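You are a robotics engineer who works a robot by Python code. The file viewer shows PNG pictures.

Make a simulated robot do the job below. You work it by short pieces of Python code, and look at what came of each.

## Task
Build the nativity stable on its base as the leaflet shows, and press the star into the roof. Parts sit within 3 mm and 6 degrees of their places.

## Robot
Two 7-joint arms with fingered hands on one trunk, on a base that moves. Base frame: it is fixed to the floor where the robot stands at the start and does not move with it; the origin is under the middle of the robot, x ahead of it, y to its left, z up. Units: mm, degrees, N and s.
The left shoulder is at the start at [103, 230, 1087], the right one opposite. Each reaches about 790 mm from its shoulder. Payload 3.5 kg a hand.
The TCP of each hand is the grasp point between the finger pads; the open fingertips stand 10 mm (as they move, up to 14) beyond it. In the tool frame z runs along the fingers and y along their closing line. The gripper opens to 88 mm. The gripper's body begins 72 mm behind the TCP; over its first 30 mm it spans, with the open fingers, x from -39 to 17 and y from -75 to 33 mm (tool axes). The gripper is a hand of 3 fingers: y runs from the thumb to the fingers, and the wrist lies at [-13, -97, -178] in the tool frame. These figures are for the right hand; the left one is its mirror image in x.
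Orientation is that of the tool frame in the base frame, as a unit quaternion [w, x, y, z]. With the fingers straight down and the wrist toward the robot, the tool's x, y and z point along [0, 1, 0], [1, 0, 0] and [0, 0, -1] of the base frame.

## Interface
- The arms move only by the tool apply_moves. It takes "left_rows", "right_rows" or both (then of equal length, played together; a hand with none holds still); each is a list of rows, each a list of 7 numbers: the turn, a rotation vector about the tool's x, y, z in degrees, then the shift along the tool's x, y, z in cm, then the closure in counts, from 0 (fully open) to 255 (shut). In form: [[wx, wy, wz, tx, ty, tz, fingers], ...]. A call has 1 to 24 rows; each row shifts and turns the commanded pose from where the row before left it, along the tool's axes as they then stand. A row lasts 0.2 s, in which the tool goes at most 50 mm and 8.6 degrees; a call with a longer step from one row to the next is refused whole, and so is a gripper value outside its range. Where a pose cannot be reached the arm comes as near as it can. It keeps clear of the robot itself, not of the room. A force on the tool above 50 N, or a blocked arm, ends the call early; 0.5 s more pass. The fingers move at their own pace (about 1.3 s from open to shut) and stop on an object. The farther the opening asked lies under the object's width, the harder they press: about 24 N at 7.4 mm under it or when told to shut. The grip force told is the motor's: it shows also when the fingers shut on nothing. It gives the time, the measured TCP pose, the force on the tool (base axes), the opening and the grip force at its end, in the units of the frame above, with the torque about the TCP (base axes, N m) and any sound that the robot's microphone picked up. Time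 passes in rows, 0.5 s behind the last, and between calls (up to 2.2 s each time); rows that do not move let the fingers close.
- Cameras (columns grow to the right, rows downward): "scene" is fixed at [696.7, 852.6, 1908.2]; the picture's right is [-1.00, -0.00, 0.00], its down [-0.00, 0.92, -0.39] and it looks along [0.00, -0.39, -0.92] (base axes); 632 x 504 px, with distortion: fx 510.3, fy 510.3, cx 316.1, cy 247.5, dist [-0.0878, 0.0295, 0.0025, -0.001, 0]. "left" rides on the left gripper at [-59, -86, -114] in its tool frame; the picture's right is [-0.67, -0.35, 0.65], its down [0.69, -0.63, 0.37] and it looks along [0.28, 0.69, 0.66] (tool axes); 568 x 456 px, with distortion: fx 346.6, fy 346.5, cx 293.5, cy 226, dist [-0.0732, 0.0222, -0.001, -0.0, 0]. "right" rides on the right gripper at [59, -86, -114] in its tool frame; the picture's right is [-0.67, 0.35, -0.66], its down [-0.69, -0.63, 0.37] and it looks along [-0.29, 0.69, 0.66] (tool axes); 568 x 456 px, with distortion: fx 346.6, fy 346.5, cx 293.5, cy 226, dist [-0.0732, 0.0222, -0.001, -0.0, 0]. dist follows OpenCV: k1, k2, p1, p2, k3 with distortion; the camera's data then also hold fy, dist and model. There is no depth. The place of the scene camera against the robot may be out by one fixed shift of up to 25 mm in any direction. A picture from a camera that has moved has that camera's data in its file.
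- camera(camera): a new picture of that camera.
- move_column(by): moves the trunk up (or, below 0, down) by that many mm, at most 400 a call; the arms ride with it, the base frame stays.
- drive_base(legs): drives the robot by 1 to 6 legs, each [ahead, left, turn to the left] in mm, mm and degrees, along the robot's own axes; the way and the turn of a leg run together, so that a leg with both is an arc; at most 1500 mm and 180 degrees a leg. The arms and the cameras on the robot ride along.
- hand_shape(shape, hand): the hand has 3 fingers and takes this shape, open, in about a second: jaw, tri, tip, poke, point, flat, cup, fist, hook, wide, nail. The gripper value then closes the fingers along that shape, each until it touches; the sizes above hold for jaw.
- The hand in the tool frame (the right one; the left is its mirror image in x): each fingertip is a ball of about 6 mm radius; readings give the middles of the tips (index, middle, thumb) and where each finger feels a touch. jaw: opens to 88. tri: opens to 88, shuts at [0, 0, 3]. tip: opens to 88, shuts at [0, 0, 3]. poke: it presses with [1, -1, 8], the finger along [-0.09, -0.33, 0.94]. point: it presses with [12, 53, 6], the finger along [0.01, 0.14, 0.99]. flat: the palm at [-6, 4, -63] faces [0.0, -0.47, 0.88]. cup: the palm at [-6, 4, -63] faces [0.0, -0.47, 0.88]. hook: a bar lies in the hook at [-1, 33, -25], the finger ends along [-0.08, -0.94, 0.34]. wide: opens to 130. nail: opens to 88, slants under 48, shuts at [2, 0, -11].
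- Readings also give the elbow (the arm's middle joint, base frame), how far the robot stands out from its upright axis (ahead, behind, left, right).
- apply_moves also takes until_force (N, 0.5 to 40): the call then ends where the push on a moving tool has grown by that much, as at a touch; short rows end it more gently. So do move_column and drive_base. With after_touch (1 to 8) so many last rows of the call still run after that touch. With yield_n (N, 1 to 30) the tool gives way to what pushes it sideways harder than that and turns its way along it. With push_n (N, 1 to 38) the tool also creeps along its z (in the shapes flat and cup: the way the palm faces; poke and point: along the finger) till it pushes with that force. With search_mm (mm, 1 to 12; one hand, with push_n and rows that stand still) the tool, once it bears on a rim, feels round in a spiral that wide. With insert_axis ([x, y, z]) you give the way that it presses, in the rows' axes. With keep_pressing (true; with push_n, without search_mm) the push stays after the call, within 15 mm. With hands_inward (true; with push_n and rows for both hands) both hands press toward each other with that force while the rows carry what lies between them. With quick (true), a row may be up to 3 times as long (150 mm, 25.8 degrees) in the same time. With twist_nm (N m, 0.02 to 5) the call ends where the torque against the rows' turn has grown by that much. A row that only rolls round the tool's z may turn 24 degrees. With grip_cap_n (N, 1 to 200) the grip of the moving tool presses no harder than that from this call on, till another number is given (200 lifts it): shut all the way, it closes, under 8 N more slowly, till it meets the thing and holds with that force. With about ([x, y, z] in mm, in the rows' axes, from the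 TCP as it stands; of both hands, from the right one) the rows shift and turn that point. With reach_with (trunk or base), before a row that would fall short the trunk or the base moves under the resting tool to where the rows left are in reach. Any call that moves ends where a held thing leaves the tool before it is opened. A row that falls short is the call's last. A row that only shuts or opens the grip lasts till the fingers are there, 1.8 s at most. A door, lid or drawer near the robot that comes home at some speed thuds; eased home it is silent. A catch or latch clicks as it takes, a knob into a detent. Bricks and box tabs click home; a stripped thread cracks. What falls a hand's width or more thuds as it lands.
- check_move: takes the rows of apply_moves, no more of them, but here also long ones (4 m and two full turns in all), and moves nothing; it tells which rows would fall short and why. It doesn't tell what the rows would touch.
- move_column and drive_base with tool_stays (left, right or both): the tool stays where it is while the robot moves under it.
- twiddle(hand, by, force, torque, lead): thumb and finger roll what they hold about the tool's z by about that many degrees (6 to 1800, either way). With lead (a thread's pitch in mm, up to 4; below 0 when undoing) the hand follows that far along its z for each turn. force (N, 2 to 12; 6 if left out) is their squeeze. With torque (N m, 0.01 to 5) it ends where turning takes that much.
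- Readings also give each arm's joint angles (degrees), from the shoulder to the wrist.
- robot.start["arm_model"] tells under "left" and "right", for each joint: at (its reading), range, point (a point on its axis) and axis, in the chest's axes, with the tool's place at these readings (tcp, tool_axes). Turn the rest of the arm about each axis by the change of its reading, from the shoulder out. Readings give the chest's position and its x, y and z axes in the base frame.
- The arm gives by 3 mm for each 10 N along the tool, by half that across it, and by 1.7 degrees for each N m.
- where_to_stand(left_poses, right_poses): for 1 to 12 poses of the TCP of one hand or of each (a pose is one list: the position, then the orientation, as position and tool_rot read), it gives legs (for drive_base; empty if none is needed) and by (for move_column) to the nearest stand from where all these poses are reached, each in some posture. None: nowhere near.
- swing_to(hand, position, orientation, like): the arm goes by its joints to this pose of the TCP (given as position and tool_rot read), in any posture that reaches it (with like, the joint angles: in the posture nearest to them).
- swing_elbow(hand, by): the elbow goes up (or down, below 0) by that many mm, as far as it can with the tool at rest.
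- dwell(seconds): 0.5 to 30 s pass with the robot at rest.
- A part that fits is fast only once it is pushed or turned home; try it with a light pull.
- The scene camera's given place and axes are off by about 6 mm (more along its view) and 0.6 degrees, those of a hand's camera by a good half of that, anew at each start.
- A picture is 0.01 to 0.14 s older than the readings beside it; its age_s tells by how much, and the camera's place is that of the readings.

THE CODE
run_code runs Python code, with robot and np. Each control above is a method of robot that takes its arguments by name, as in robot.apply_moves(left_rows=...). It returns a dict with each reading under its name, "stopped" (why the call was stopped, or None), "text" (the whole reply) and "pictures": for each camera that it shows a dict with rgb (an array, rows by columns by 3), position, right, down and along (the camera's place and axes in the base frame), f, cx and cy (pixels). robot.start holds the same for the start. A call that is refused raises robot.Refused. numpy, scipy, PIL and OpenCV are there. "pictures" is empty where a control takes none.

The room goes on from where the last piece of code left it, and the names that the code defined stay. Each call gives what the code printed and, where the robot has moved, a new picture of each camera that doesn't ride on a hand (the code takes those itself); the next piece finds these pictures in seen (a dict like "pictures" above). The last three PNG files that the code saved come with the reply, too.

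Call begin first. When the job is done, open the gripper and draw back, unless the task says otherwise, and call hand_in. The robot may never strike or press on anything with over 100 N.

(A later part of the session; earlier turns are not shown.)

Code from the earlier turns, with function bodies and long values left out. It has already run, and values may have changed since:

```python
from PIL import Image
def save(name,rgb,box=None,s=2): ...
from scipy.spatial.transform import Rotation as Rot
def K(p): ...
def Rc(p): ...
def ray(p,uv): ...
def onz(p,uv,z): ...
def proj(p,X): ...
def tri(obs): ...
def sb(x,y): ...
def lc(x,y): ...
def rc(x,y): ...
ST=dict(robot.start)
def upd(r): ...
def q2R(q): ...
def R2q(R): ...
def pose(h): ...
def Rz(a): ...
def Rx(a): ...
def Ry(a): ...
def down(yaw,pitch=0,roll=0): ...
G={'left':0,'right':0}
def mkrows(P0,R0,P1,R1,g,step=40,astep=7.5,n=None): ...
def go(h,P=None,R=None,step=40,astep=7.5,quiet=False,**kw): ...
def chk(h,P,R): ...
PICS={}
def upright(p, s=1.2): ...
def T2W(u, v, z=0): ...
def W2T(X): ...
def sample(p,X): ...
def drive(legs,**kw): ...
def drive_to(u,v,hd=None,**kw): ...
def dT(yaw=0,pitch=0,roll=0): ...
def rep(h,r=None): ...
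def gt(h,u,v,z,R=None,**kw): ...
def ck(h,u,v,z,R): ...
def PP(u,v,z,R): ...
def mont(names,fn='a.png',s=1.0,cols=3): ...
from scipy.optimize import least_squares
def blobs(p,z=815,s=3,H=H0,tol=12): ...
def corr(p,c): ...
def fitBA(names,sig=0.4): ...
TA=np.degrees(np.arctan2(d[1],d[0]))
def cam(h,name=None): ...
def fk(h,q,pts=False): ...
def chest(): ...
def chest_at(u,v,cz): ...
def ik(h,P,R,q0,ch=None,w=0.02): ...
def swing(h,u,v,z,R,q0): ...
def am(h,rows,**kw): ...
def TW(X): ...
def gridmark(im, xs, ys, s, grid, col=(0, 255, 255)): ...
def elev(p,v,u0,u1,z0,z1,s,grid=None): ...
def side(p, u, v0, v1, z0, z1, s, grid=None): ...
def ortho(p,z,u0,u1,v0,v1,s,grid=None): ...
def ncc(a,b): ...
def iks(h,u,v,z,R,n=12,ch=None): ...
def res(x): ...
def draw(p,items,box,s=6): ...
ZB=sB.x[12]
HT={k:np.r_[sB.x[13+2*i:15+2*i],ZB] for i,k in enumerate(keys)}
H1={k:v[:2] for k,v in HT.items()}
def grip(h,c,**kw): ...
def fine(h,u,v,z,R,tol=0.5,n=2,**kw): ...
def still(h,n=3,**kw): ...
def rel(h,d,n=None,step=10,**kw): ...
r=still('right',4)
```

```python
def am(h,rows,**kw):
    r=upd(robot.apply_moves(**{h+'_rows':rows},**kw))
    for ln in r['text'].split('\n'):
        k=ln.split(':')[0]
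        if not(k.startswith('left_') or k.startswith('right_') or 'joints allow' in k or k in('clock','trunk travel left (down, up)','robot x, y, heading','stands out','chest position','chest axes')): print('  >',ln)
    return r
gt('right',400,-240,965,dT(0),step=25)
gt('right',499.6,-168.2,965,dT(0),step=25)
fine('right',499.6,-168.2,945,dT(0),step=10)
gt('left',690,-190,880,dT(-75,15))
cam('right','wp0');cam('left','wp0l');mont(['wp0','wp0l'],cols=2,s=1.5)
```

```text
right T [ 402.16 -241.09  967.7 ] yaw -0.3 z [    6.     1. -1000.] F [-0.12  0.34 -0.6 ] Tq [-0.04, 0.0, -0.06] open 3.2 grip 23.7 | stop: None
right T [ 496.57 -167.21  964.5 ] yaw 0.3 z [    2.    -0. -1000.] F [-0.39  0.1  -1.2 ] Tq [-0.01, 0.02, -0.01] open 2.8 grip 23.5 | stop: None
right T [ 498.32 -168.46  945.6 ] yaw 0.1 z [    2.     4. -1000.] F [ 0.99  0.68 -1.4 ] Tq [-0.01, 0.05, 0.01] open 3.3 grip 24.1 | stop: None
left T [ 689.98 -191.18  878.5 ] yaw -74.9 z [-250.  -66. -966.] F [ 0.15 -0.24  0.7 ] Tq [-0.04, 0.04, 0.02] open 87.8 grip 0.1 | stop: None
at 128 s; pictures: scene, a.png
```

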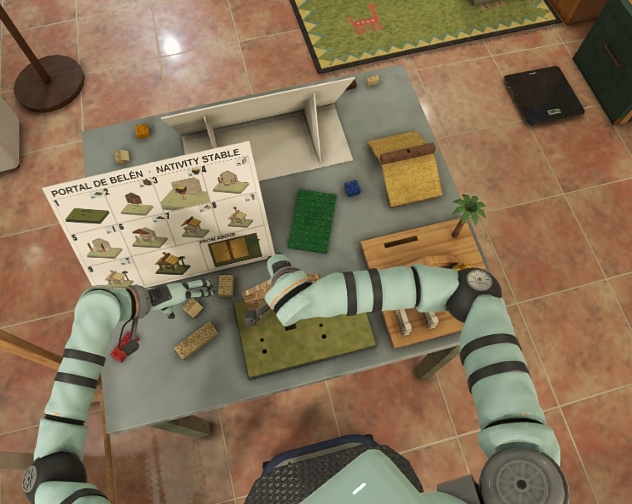

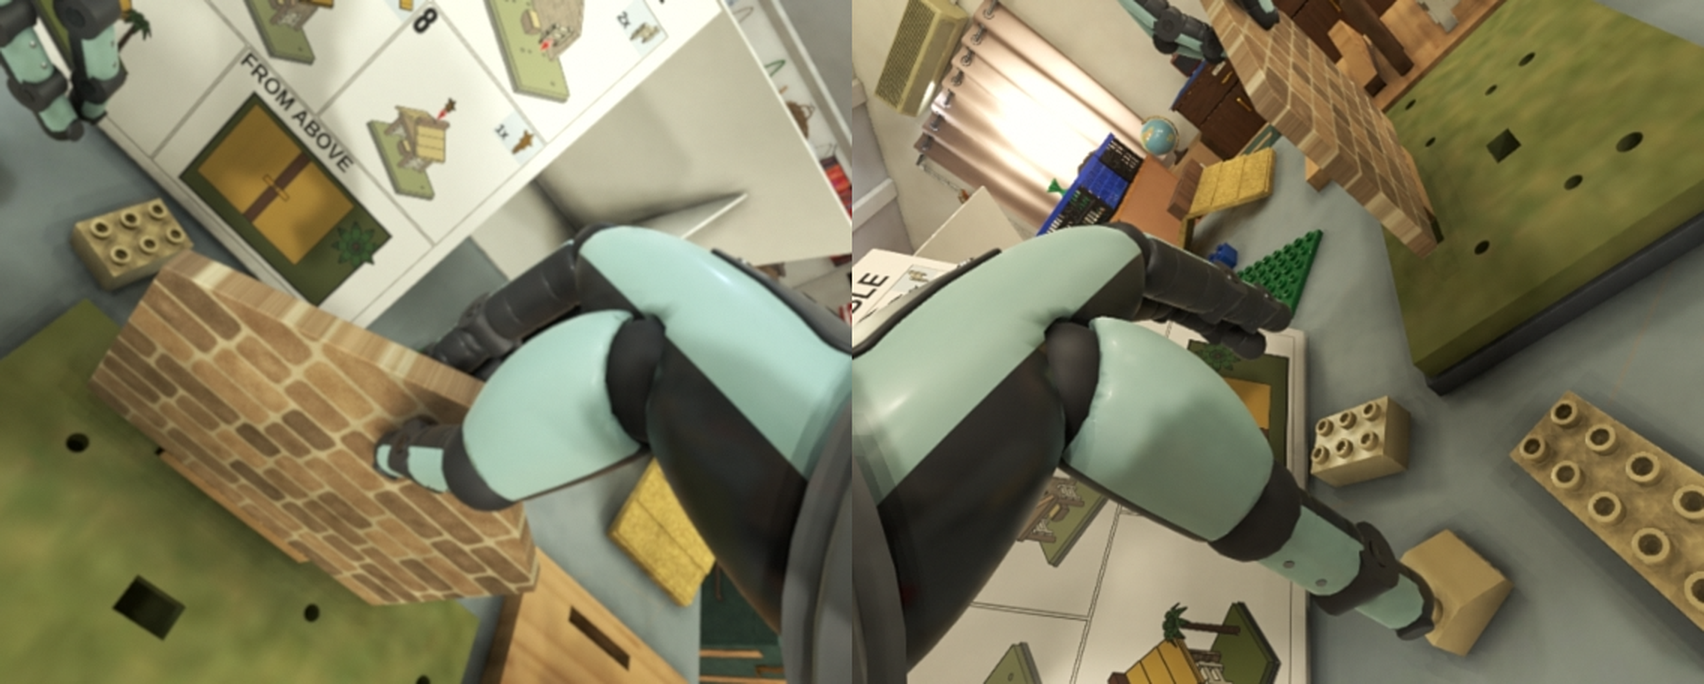

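```python
a,b=PICS['wp0'],PICS['wp0l']
print(W2T(a['position']),W2T(b['position']))
mont([elev(a,-163.3,400,600,800,950,4,10),elev(b,-163.3,400,600,800,950,4,10)],'a.png',cols=2)
mont([side(a,580,-200,-130,800,950,6,10),side(b,580,-200,-130,800,950,6,10),ortho(a,ZB,480,550,-230,-80,6,10),ortho(b,ZB,480,550,-230,-80,6,10)],'b.png',cols=4)
for n in['wp0','wp0l']:
    o=blobs(PICS[n],z=ZB,H=H1);print(n,{k:np.array(v[1:3])-H1[k] for k,v in o.items()})
```

```text
[ 554.18  -81.01 1059.67] [ 781.77 -109.31  964.27]
wp0 {'FR1': array([ 0.11, -0.06]), 'FL1': array([-0.17, -0.16]), 'man': array([ 0.12, -0.01])}
wp0l {'palm': array([1.9 , 1.47]), 'FR1': array([1.54, 1.22]), 'FL1': array([1.07, 1.19]), 'man': array([1.58, 1.34]), 'FL2': array([1.12, 1.16]), 'FR2': array([1.59, 1.34]), 'PR': array([1.69, 0.99]), 'PL': array([1.26, 1.1 ])}
at 128 s; pictures: a.png, b.png
```

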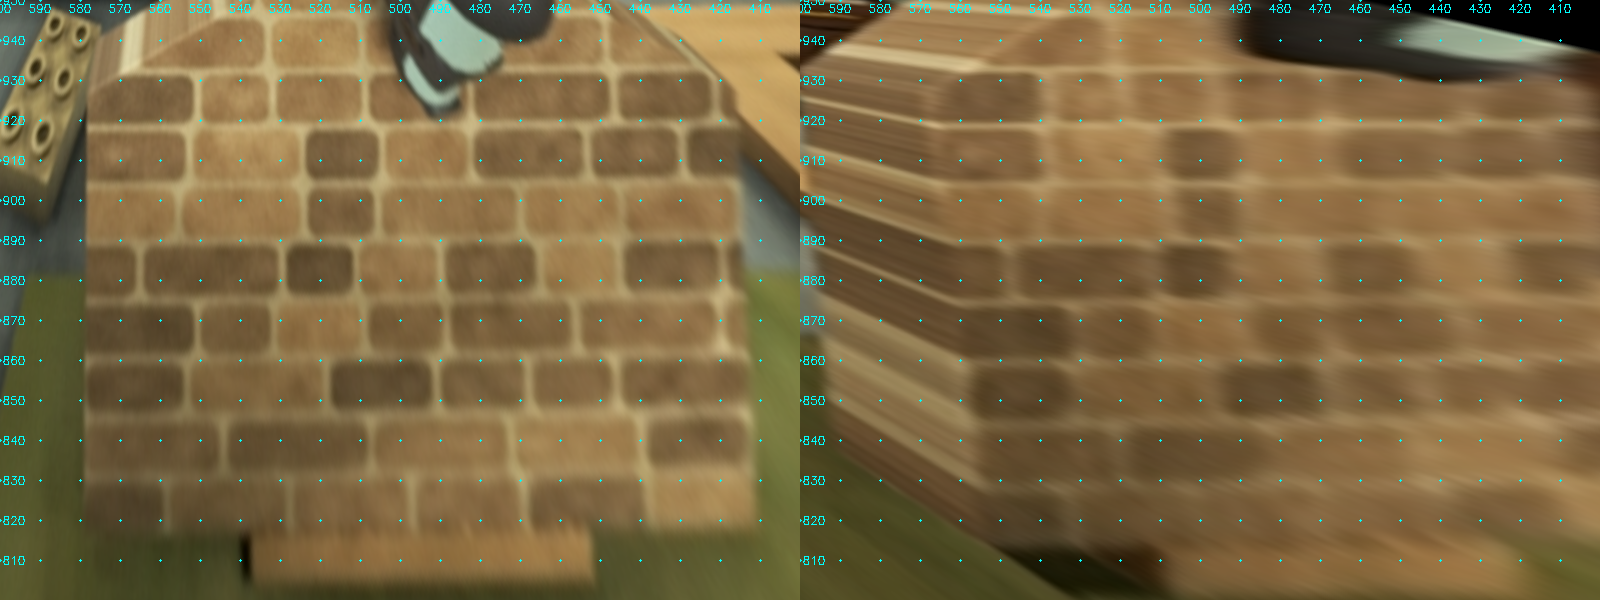

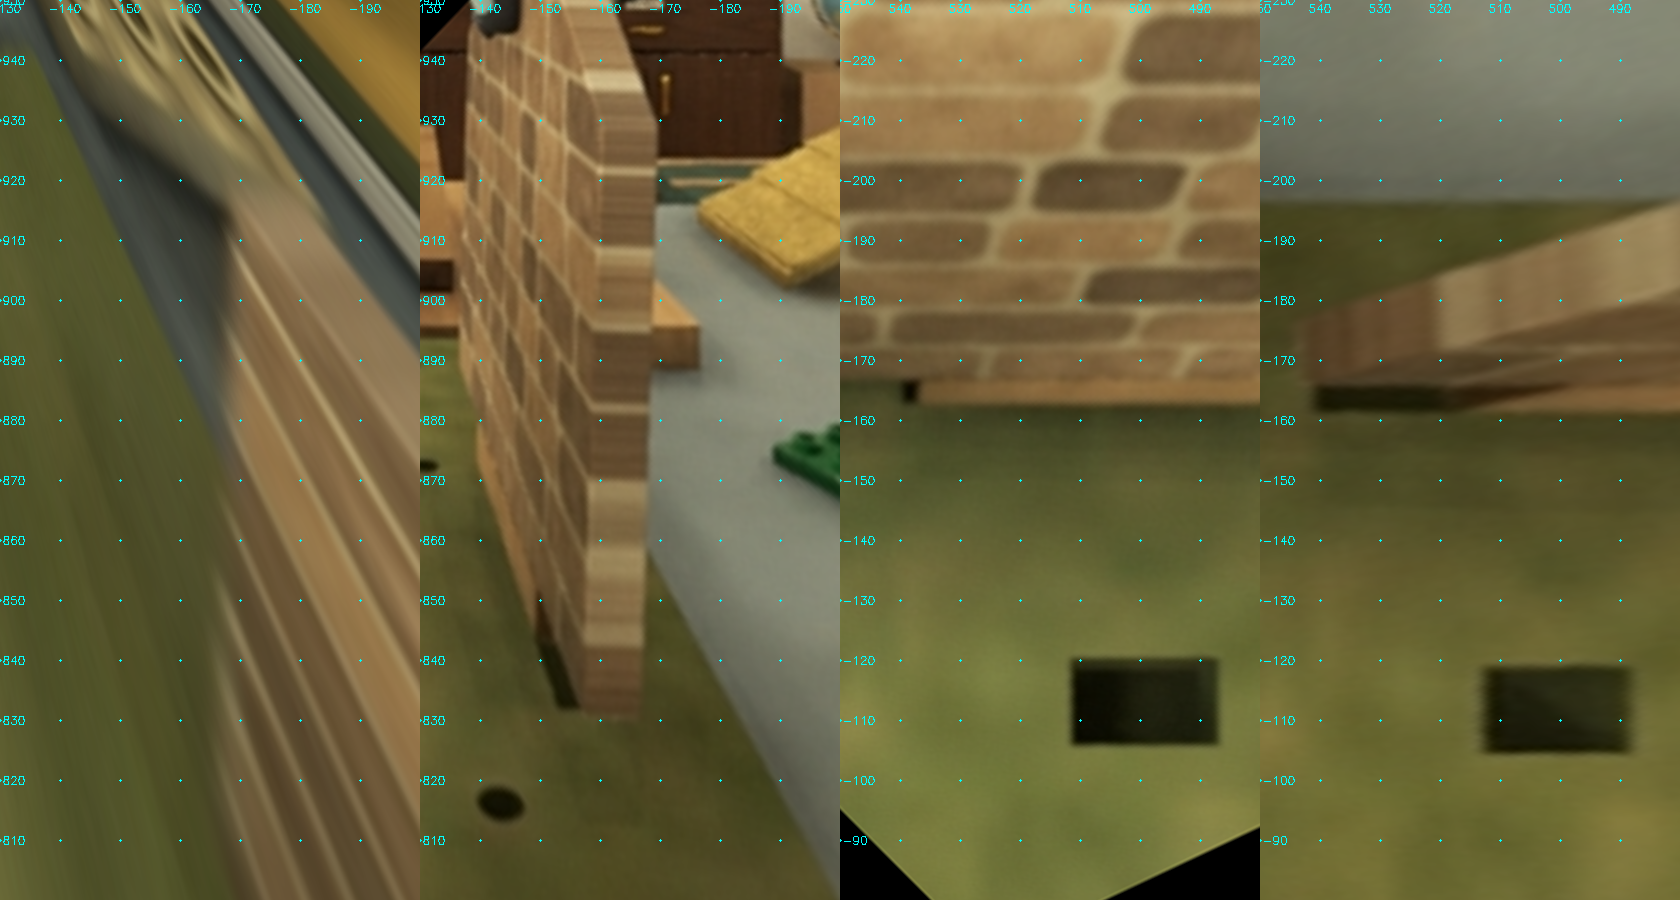

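```python
def reg(p,H=None):
    o=blobs(p,z=ZB,H=H or H1,tol=5)
    if not o: return p
    P=np.array([T2W(*HT[k]) for k in o]);uv=np.array([v[0] for v in o.values()])
    f=lambda d: np.r_[((proj(corr(p,d),P)-uv)/0.3).ravel(),d[:3]/0.5,d[3:]/0.15]
    d=least_squares(f,np.zeros(6)).x; print('reg',list(o),d); return corr(p,d)
fine('right',500.1,-168.8,938,dT(0,1.8),step=5)
a=PICS['wp1']=reg(cam('right','wp1'));b=PICS['wp1l']=reg(cam('left','wp1l'))
mont([elev(a,-163.3,400,600,795,945,4,10),side(b,580,-200,-130,795,945,4,10)[:, :280].repeat(1,1)][0:1]+[np.pad(side(b,580,-200,-130,795,945,4,10),((0,0),(0,520),(0,0)))],'a.png',cols=2)
mont([ortho(q,ZB,440,560,-190,-100,6,10) for q in(a,b,PICS['s0'],PICS['s2'])],'b.png',cols=2)
```

```text
right T [ 498.78 -169.51  937.3 ] yaw -0.5 z [   2.  -32. -999.] F [-0.29 -0.75 -1.5 ] Tq [0.01, 0.02, 0.0] open 3.3 grip 23.5 | stop: None
reg ['FR1', 'FL1', 'man'] [ 0.43  0.07  0.18 -0.02  0.15 -0.03]
reg ['palm', 'FL1', 'FR1', 'man', 'FL2', 'FR2', 'PL', 'PR'] [-0.54  0.02  0.47 -0.02 -0.12 -0.01]
at 130 s; pictures: scene, a.png, b.png
```

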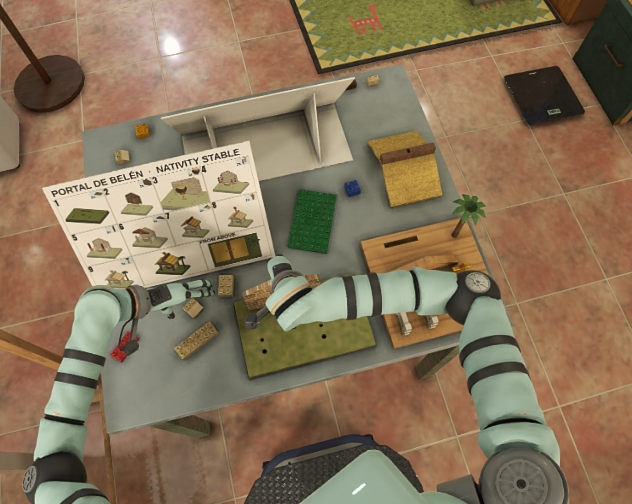

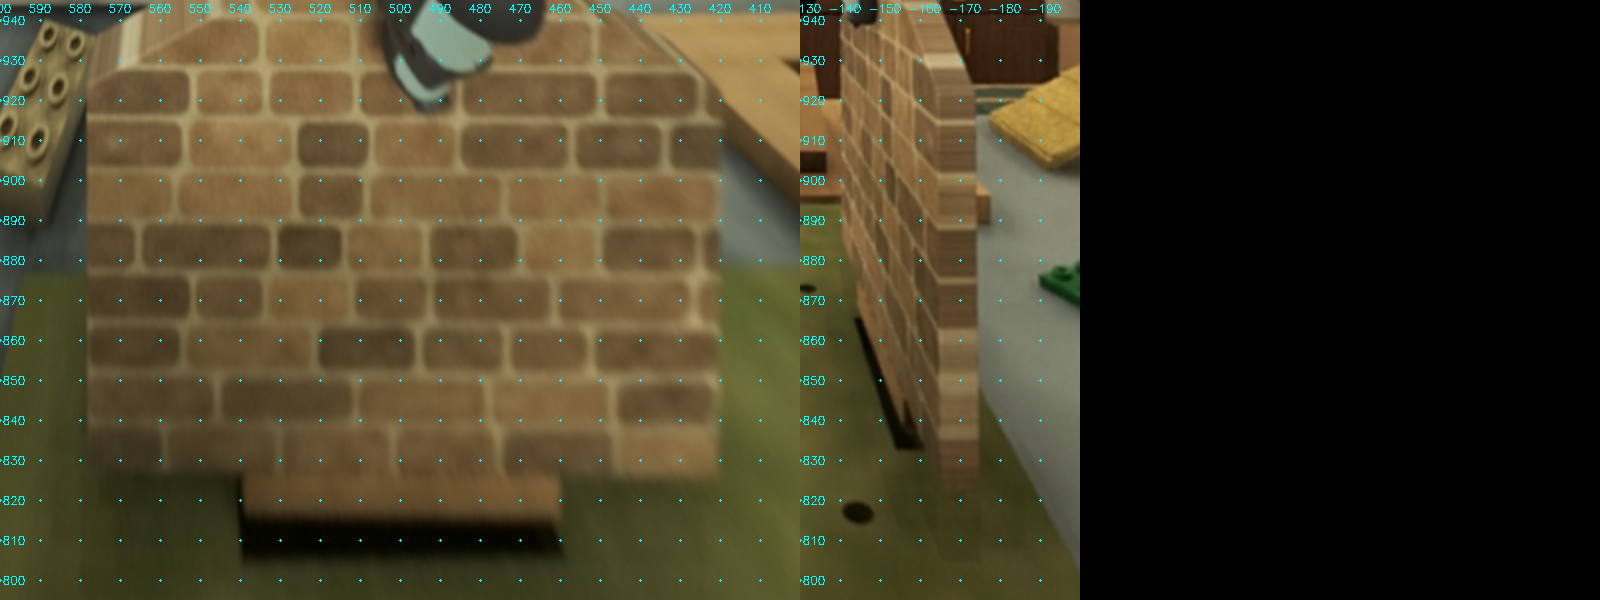

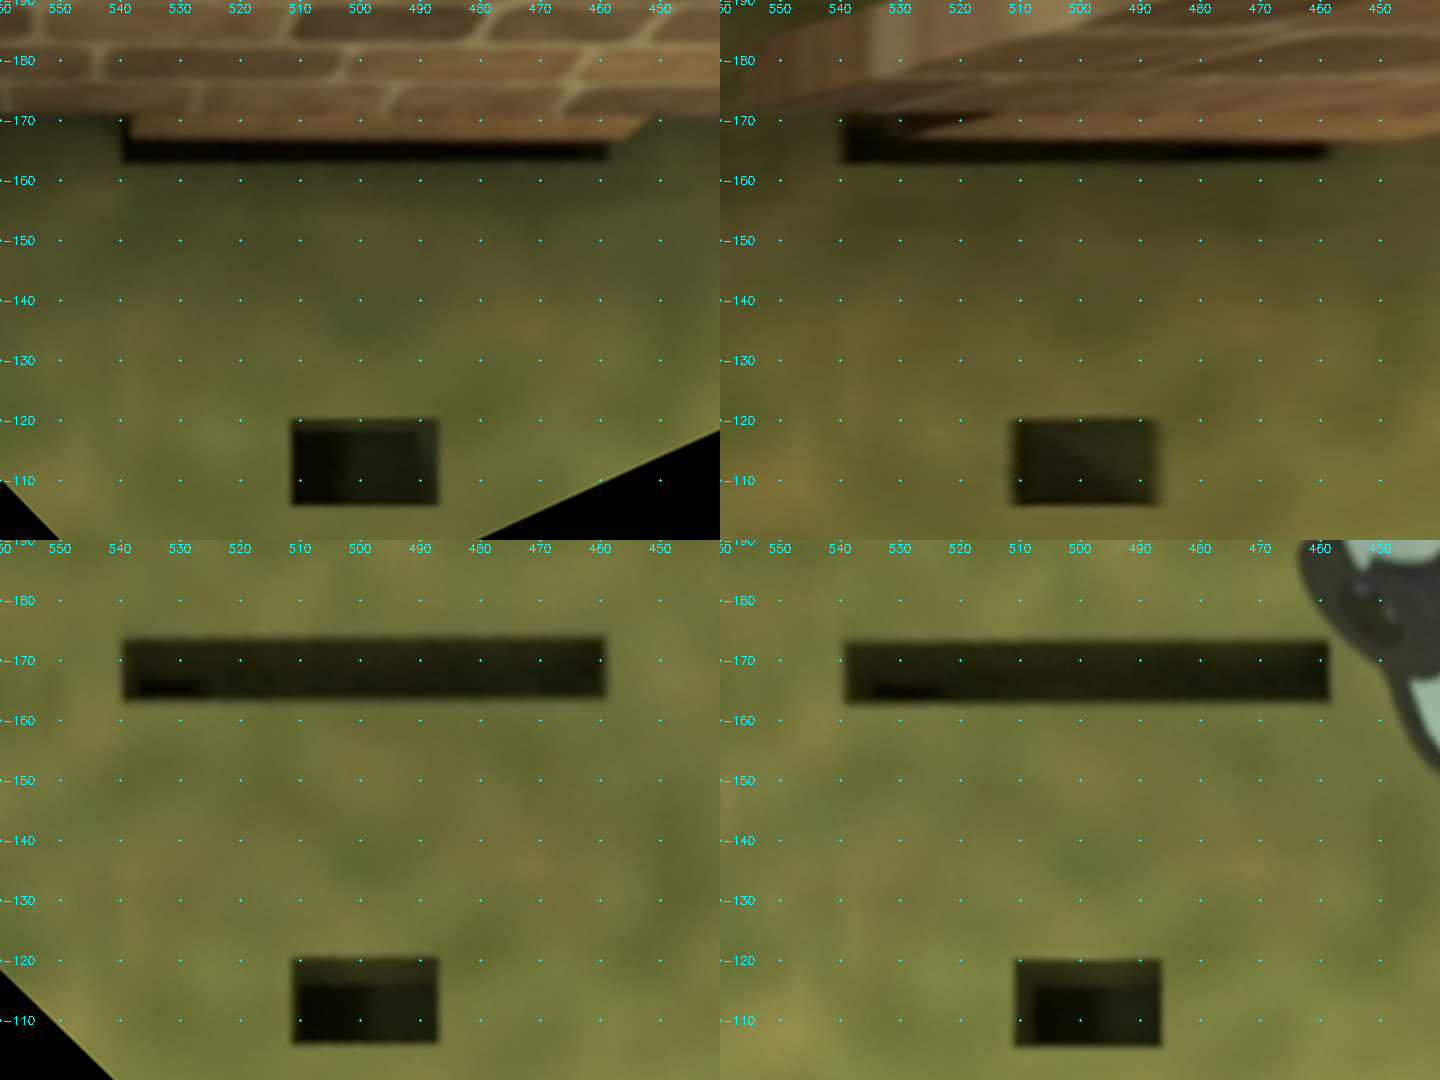

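```python
rel('right',[0.8,1.4,-2],n=2)
r=rel('right',[0,0,-10],step=1.5,until_force=3)
a=PICS['wp2']=reg(cam('right','wp2'));b=PICS['wp2l']=reg(cam('left','wp2l'))
mont([ortho(q,ZB,440,560,-190,-140,6,10) for q in(a,b)],'b.png',cols=2)
Image.fromarray(np.hstack([elev(a,-163.3,400,600,795,945,4,10),side(b,580,-200,-130,795,945,4,10)])).save('a.png')
```

```text
right T [ 500.89 -168.89  935.6 ] yaw -0.1 z [   2.  -32. -999.] F [ 0.87  1.02 -1.6 ] Tq [-0.01, -0.02, -0.01] open 3.3 grip 24.0 | stop: None
right T [ 499.82 -167.39  925.7 ] yaw -0.1 z [   2.  -32. -999.] F [ 0.19 -0.05 -0.5 ] Tq [-0.01, -0.03, 0.0] open 3.0 grip 24.3 | stop: None
reg ['FL1', 'FR1', 'man'] [ 0.21 -0.23 -0.43  0.02  0.01 -0.05]
reg ['palm', 'FL1', 'FR1', 'man', 'FL2', 'FR2', 'PL', 'PR'] [-0.52 -0.03  0.48 -0.02 -0.12 -0.02]
at 133 s; pictures: scene, b.png, a.png
```

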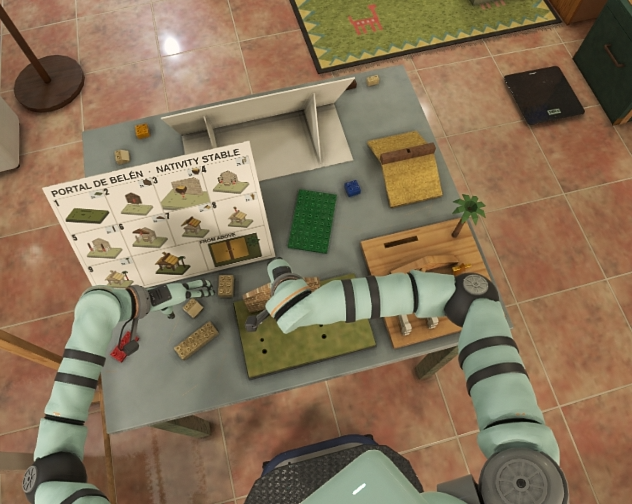

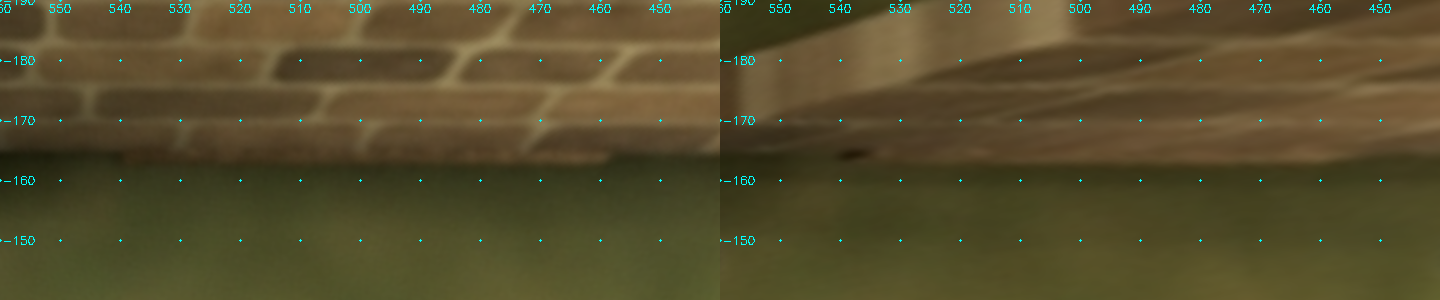

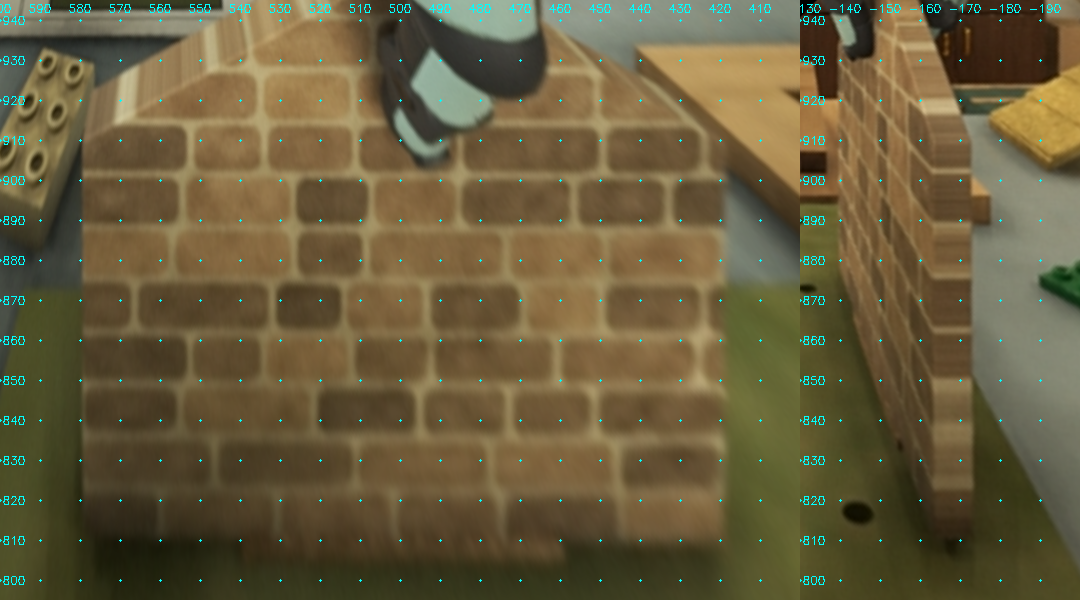

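```python
r=rel('right',[0,0,-8],step=1,until_force=8)
r=still('right',3); print(r['right_mean force'])
a=PICS['wp3']=reg(cam('right','wp3'));b=PICS['wp3l']=reg(cam('left','wp3l'))
Image.fromarray(np.hstack([elev(a,-163.3,400,600,795,945,4,10),side(b,580,-200,-130,795,945,4,10)])).save('a.png')
```

```text
> stopped in row 8 (right hand): the force on the tool changed by as much as was asked; the commanded pose now lies on the row's line, as far along as the tool got
right T [ 500.67 -168.94  922.9 ] yaw -0.1 z [   2.  -32. -999.] F [0.38 1.97 0.5 ] Tq [0.0, -0.01, 0.0] open 3.3 grip 23.9 | stop: stopped in row 8 (right hand): the force on the tool changed by as much as was asked; the commanded pose now lies on the row's line, as far along as the tool got
right T [ 500.7  -168.85  922.9 ] yaw -0.1 z [   2.  -32. -999.] F [-1.31 -0.29  0.  ] Tq [-0.02, -0.01, 0.04] open 3.3 grip 23.9 | stop: None
[-0.09, -0.37, 0.55]
reg ['FR1', 'FL1', 'man'] [-0.21  0.22  0.64  0.07 -0.04 -0.03]
reg ['palm', 'FR1', 'FL1', 'man', 'FL2', 'FR2', 'PR', 'PL'] [-0.56 -0.03  0.52 -0.02 -0.12 -0.01]
at 136 s; pictures: scene, a.png
```

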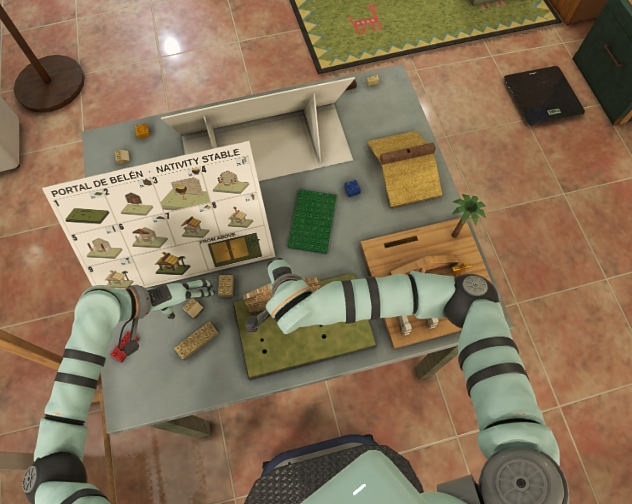

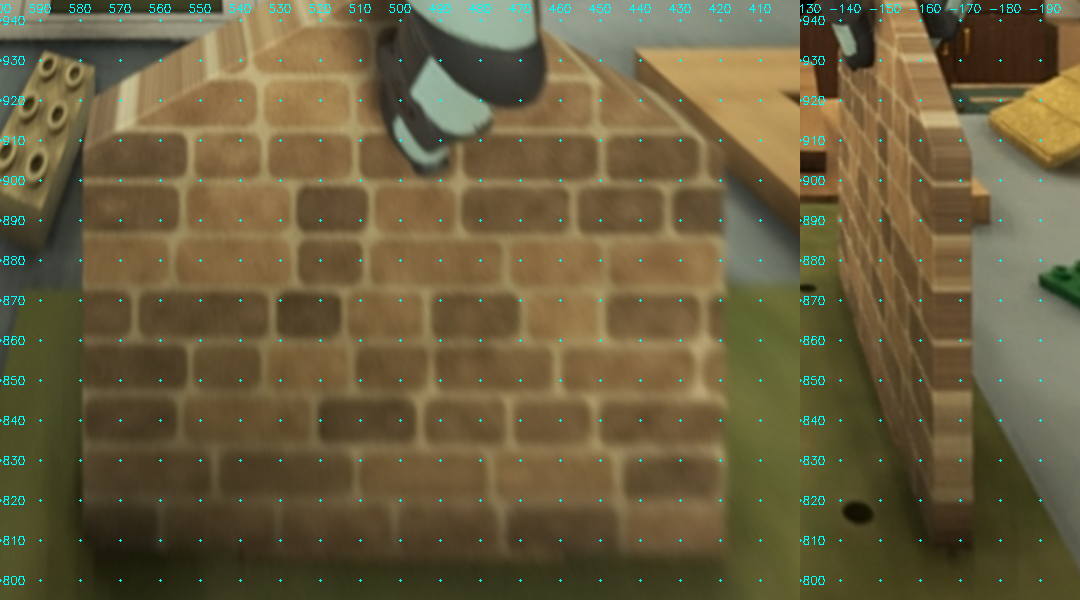

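```python
r=still('right',10,push_n=15); print(r['text'][:200]); print(r.get('right_mean force'))
a=PICS['wp4']=reg(cam('right','wp4'));b=PICS['wp4l']=reg(cam('left','wp4l'))
Image.fromarray(np.vstack([np.hstack([elev(PICS[n],-163.3,410,590,795,835,6,10),side(PICS[n+'l'],580,-190,-140,795,835,6,10)]) for n in('wp2','wp3','wp4')])).save('a.png')
```

```text
right T [ 500.65 -168.22  920.8 ] yaw -0.1 z [   2.  -36. -999.] F [-0.7  -0.75 15.2 ] Tq [0.02, -0.05, -0.01] open 3.9 grip 24.3 | stop: None
clock: 137.8
left_position: [970.7, 547.4, 878.8]
left_tool_rot: [0.112, 0.854, -0.503, -0.066]
left_ft_force: [0.4, -0.2, 0.0]
left_mean force: [0.03, 0.08, 0.04]
left_ft_torque: [-0.01, 0.0, 0.02]
l
[-0.86, -0.32, 12.23]
reg ['FR1', 'FL1', 'man'] [ 0.08  0.45  0.41 -0.07  0.03 -0.07]
reg ['palm', 'FL1', 'FR1', 'man', 'FL2', 'FR2', 'PR', 'PL'] [ 0.11  0.35  0.03 -0.05 -0.01  0.02]
at 138 s; pictures: scene, a.png
```

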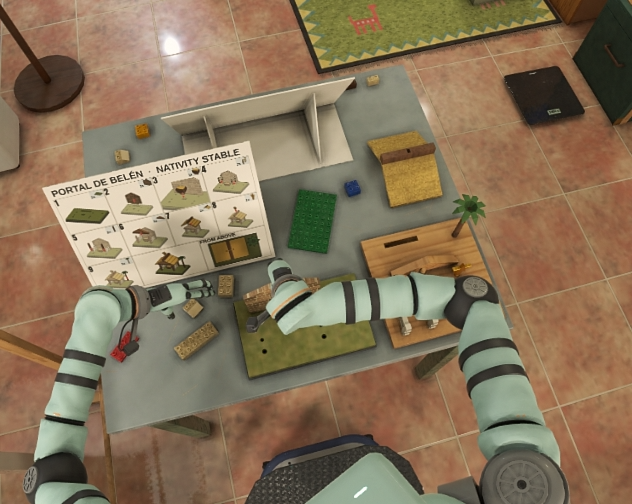

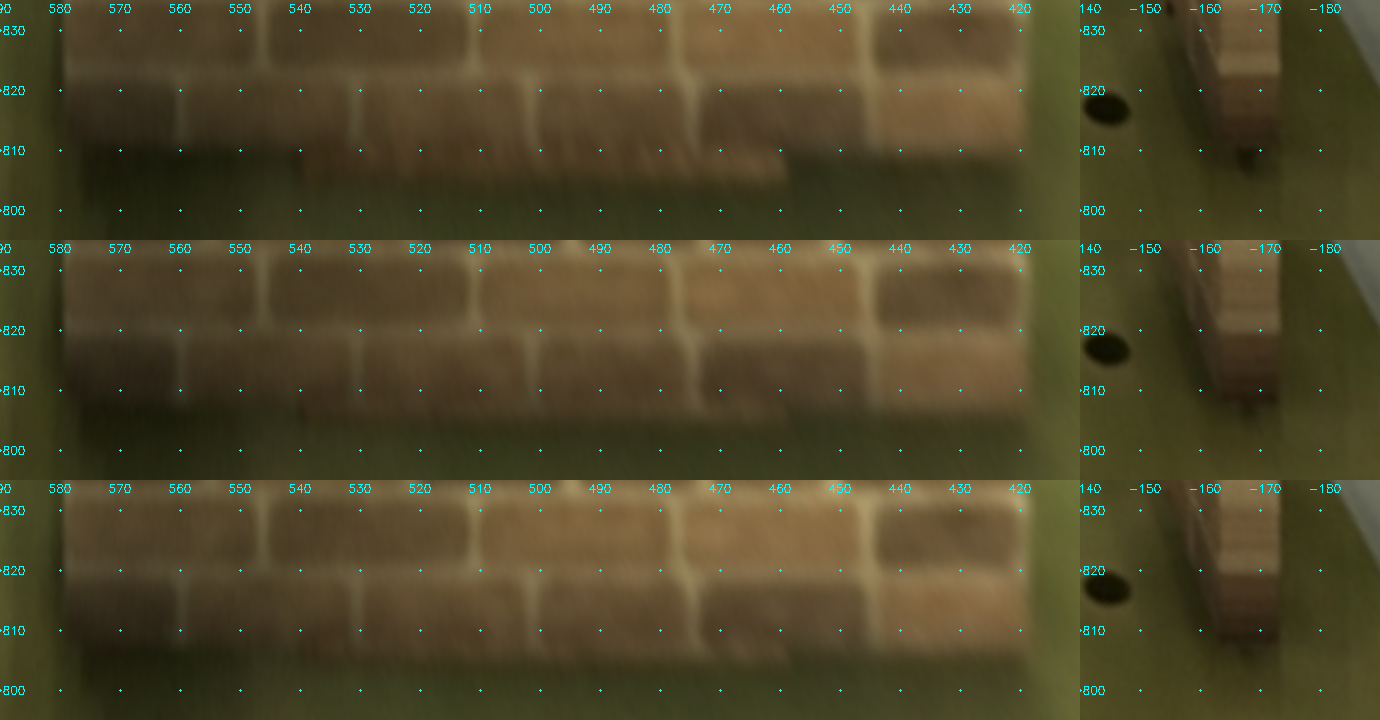

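```python
rel('right',[0,0,2],n=1)
grip('right',130)
rel('right',[0,0,70],step=15)
cam('right','wp5');cam('left','wp5l')
gt('right',300,-110,1010,dT(45))
gt('right',100,-65,940,dT(90))
gt('right',100,-65,880,dT(90)); cam('right','m0')
gt('right',100,-20,860,dT(60)); cam('right','m1')
print(ST['right_joint angles'],W2T(ST['right_elbow']))
mont(['wp5','wp5l','m0','m1'],cols=2,s=1.4)
```

```text
right T [ 500.67 -168.53  921.1 ] yaw -0.2 z [   2.  -34. -999.] F [-0.66  0.68 11.  ] Tq [0.03, 0.01, 0.04] open 3.9 grip 24.1 | stop: None
right T [ 500.14 -169.84  921.7 ] yaw -0.2 z [    2.   -30. -1000.] F [ 0.56  0.17 -0.3 ] Tq [0.01, 0.0, 0.0] open 40.4 grip 0.0 | stop: None
right T [ 500.07 -169.31  987.2 ] yaw -0.2 z [    2.   -30. -1000.] F [-0.39  0.1  -0.5 ] Tq [0.01, 0.02, 0.02] open 40.5 grip 0.1 | stop: None
right T [ 298.19 -108.83 1007.4 ] yaw 45.0 z [    0.     0. -1000.] F [0.41 0.41 0.  ] Tq [0.0, -0.01, -0.04] open 40.5 grip 0.0 | stop: None
right T [100.46 -64.43 941.3 ] yaw 89.9 z [    4.    -2. -1000.] F [-0.05 -0.19  0.2 ] Tq [0.01, 0.01, 0.01] open 40.5 grip 0.0 | stop: None
right T [ 99.84 -66.12 879.2 ] yaw 90.1 z [   -3.     0. -1000.] F [0.73 0.03 0.4 ] Tq [-0.04, 0.04, 0.01] open 40.5 grip 0.1 | stop: None
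right T [101.02 -20.57 861.1 ] yaw 60.3 z [    1.    -2. -1000.] F [-0.75 -0.54 -0.3 ] Tq [-0.02, 0.02, -0.01] open 40.5 grip 0.1 | stop: None
[3.9, 89.2, -26.2, 104.4, 132.1, -47.5, -54.4] [ -40.18  267.59 1174.  ]
at 149 s; pictures: scene, a.png
```

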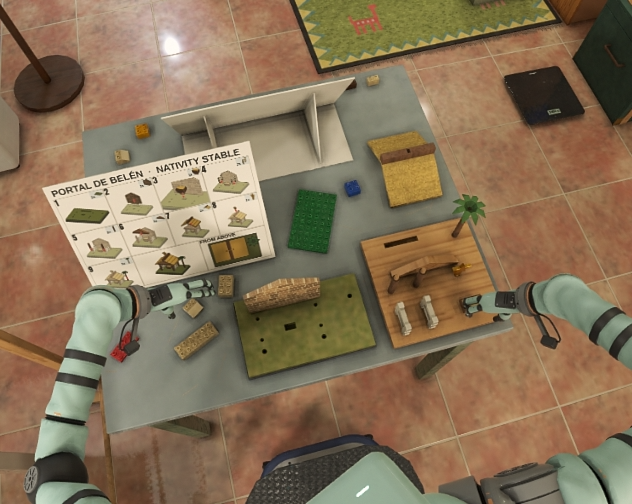

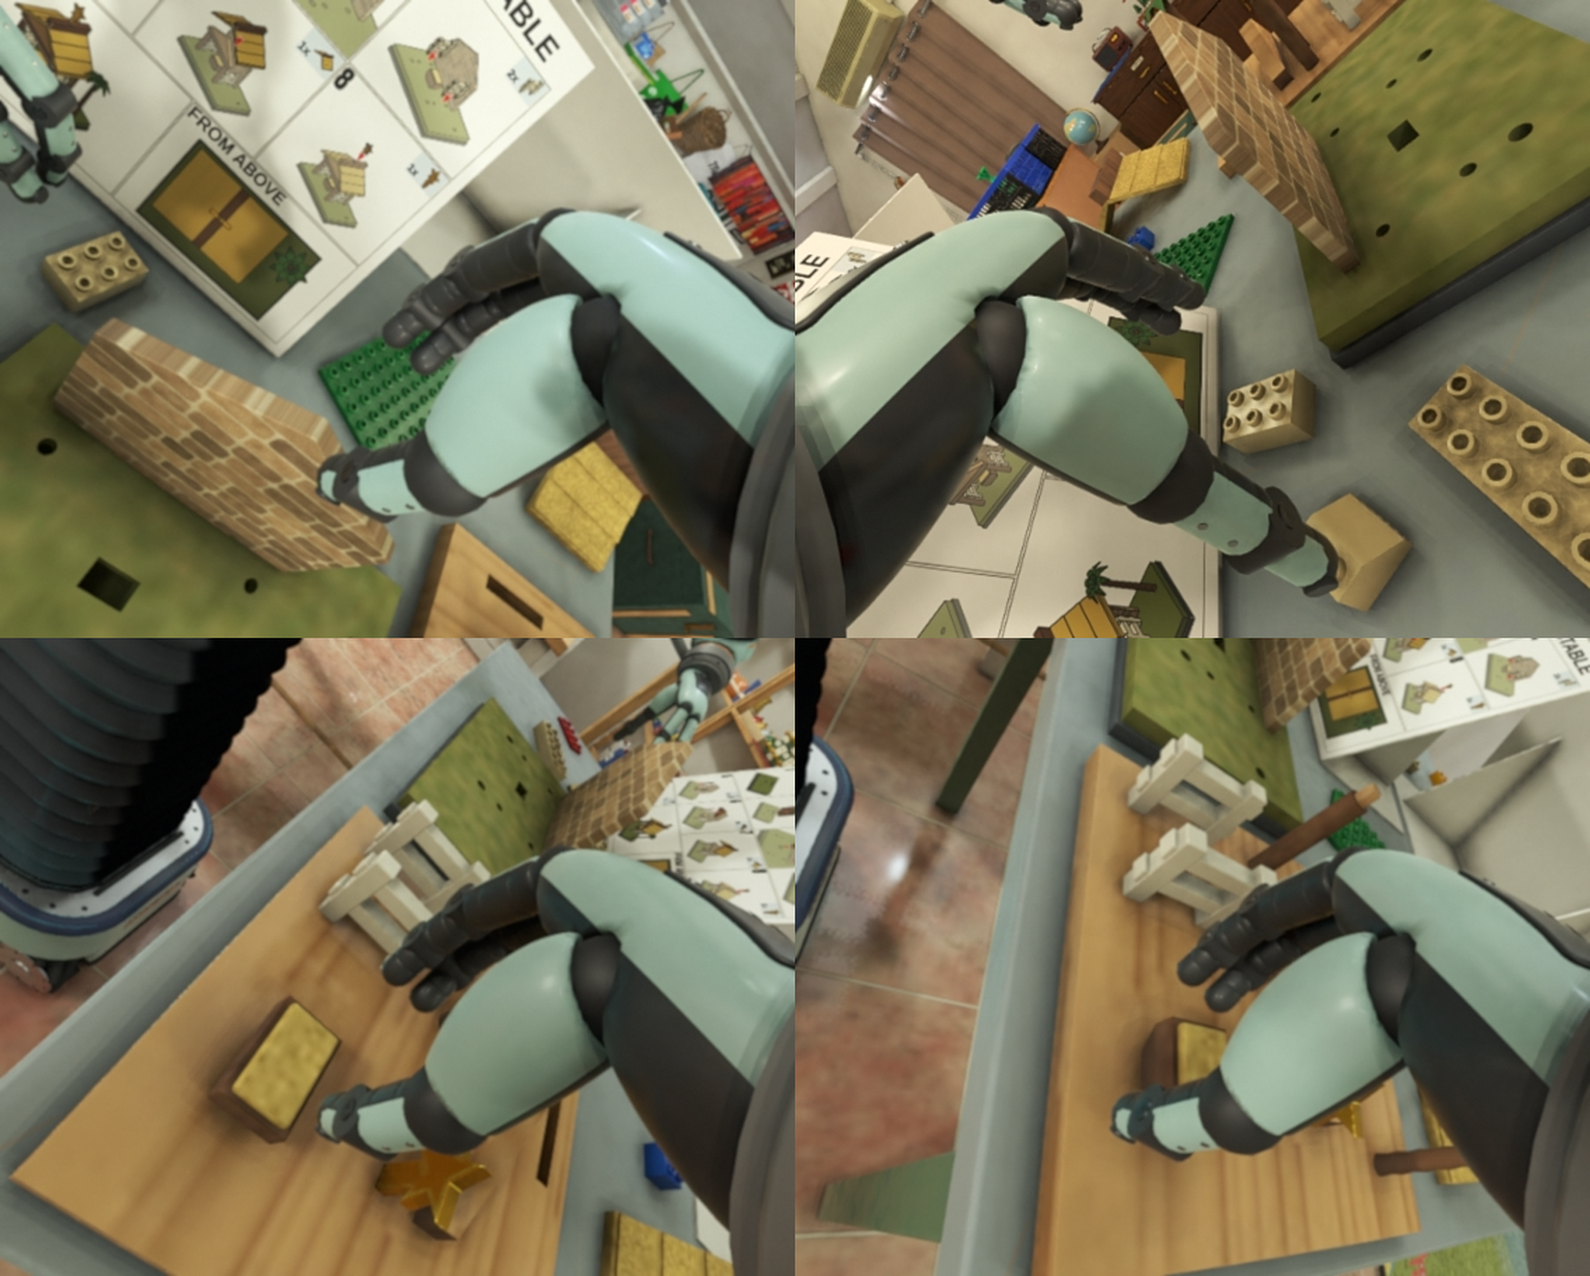

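```python
for pr in[('m0','b4'),('b5','b4'),('m0','b7'),('b6','b4'),('m0','b5')]:
    zs=np.arange(805,840,0.25);c=[ncc(*[ortho(PICS[n],z,70,130,-88,-42,3) for n in pr]) for z in zs];print(pr,zs[np.argmax(c)],np.max(c))
zt=823
mont([ortho(PICS[n],zt,60,140,-95,-35,6,10) for n in['m0','b4','b5']]+[elev(PICS['b4'],-50,60,140,780,840,6,10),elev(PICS['m0'],-50,60,140,780,840,6,10),side(PICS['m0'],77,-105,-25,780,840,6,10)],cols=3)
```

```text
('m0', 'b4') 829.5 0.6710158267922023
('b5', 'b4') 830.75 0.8232240138709531
code23:29: RuntimeWarning: invalid value encountered in scalar divide
  return (a*b).sum()/np.sqrt((a*a).sum()*(b*b).sum())
('m0', 'b7') 805.0 nan
('b6', 'b4') 828.0 0.6721617411998732
('m0', 'b5') 826.5 0.8254546285590681
at 149 s; pictures: a.png
```

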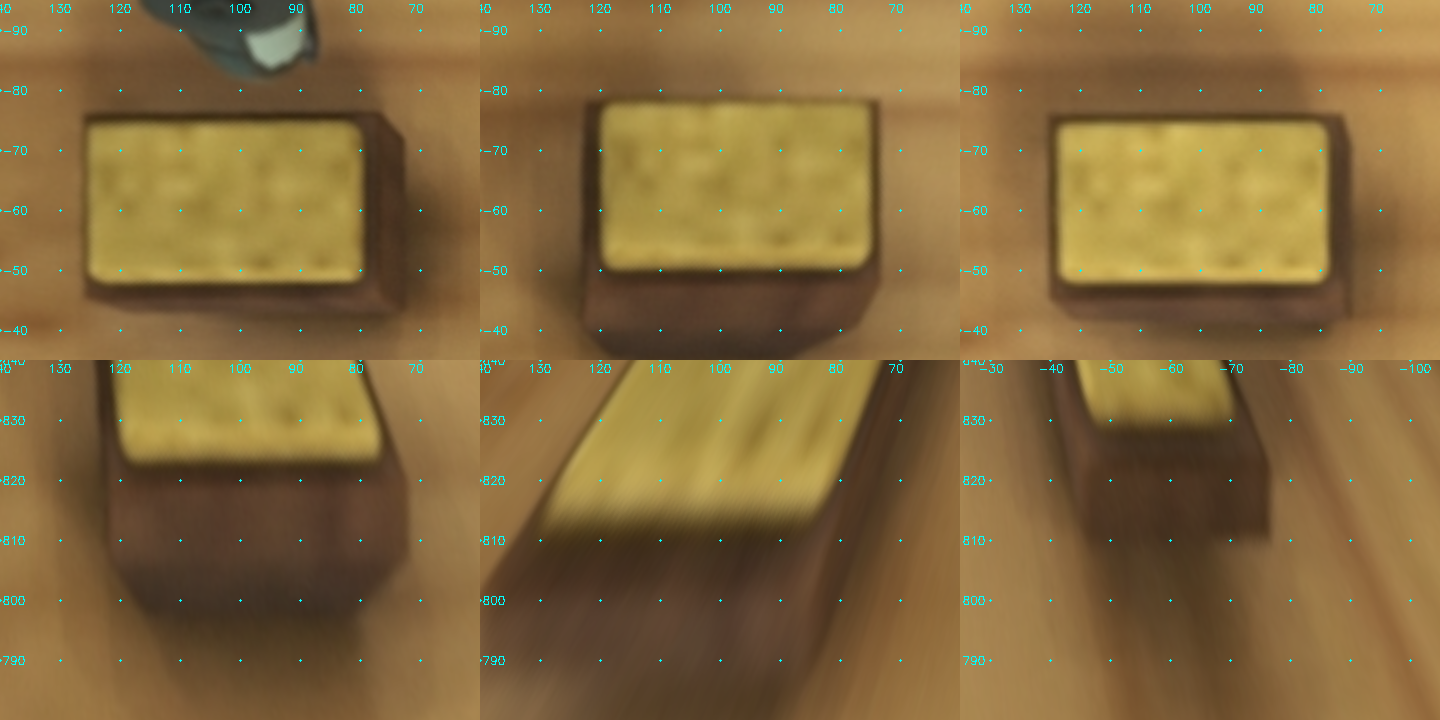

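```python
RM=dT(90,0,-10)
ck('right',499.4,-112,830,RM)
gt('right',100,-55,875,RM)
grip('right',55)
fine('right',99.8,-59.5,850,RM)
gt('right',99.8,-59.5,821.5,RM,step=8,until_force=4)
fine('right',99.8,-59.5,821.5,RM)
cam('right','mg0')
grip('right',100);grip('right',255);r=still('right');print(r['right_touch'],r['right_mean force'])
cam('right','mg1');Pg,Rg=pose('right')
mont(['mg0','mg1'],cols=2,s=1.4)
```

```text
every row is in reach
right fingertips at the last pose, as now bent (base frame): [[791.0, 589.0, 826.0], [795.0, 576.0, 828.0], [739.0, 570.0, 827.0]]
right T [100.01 -55.86 875.7 ] yaw 90.1 z [   5. -174. -985.] F [ 0.63 -0.36  0.2 ] Tq [-0.03, 0.03, 0.01] open 40.5 grip 0.1 | stop: None
right T [100.06 -55.67 875.9 ] yaw 89.9 z [   1. -173. -985.] F [ 0.73 -0.39  0.1 ] Tq [-0.03, -0.01, -0.01] open 71.5 grip 0.1 | stop: None
right T [ 99.21 -59.07 849.1 ] yaw 90.3 z [   4. -179. -984.] F [ 0.39 -0.1  -0.3 ] Tq [0.01, 0.03, -0.03] open 71.6 grip 0.0 | stop: None
right T [ 98.15 -58.39 822.2 ] yaw 89.8 z [  -3. -172. -985.] F [0.24 0.15 0.1 ] Tq [-0.01, -0.01, -0.01] open 71.6 grip 0.1 | stop: None
right T [100.55 -59.91 820.2 ] yaw 89.8 z [  -3. -177. -984.] F [-0.22 -0.05 -0.6 ] Tq [0.03, -0.02, 0.01] open 71.6 grip 0.0 | stop: None
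right T [100.55 -59.91 820.3 ] yaw 89.8 z [  -2. -176. -984.] F [-0.8  -0.32 -0.4 ] Tq [-0.01, -0.02, -0.03] open 54.4 grip 0.1 | stop: None
right T [100.67 -59.84 820.3 ] yaw 89.8 z [  -2. -176. -984.] F [0.48 0.29 0.4 ] Tq [0.0, -0.03, -0.01] open 37.0 grip 24.3 | stop: None
right T [100.77 -59.86 820.2 ] yaw 89.8 z [  -2. -176. -984.] F [0.17 0.27 0.7 ] Tq [0.01, 0.01, -0.04] open 36.2 grip 24.1 | stop: None
[[6.1, 22.0, 2.7], [-8.9, 21.5, 3.9], [0.8, -26.2, 2.5]] [0.7, 0.19, 0.17]
at 160 s; pictures: scene, a.png
```

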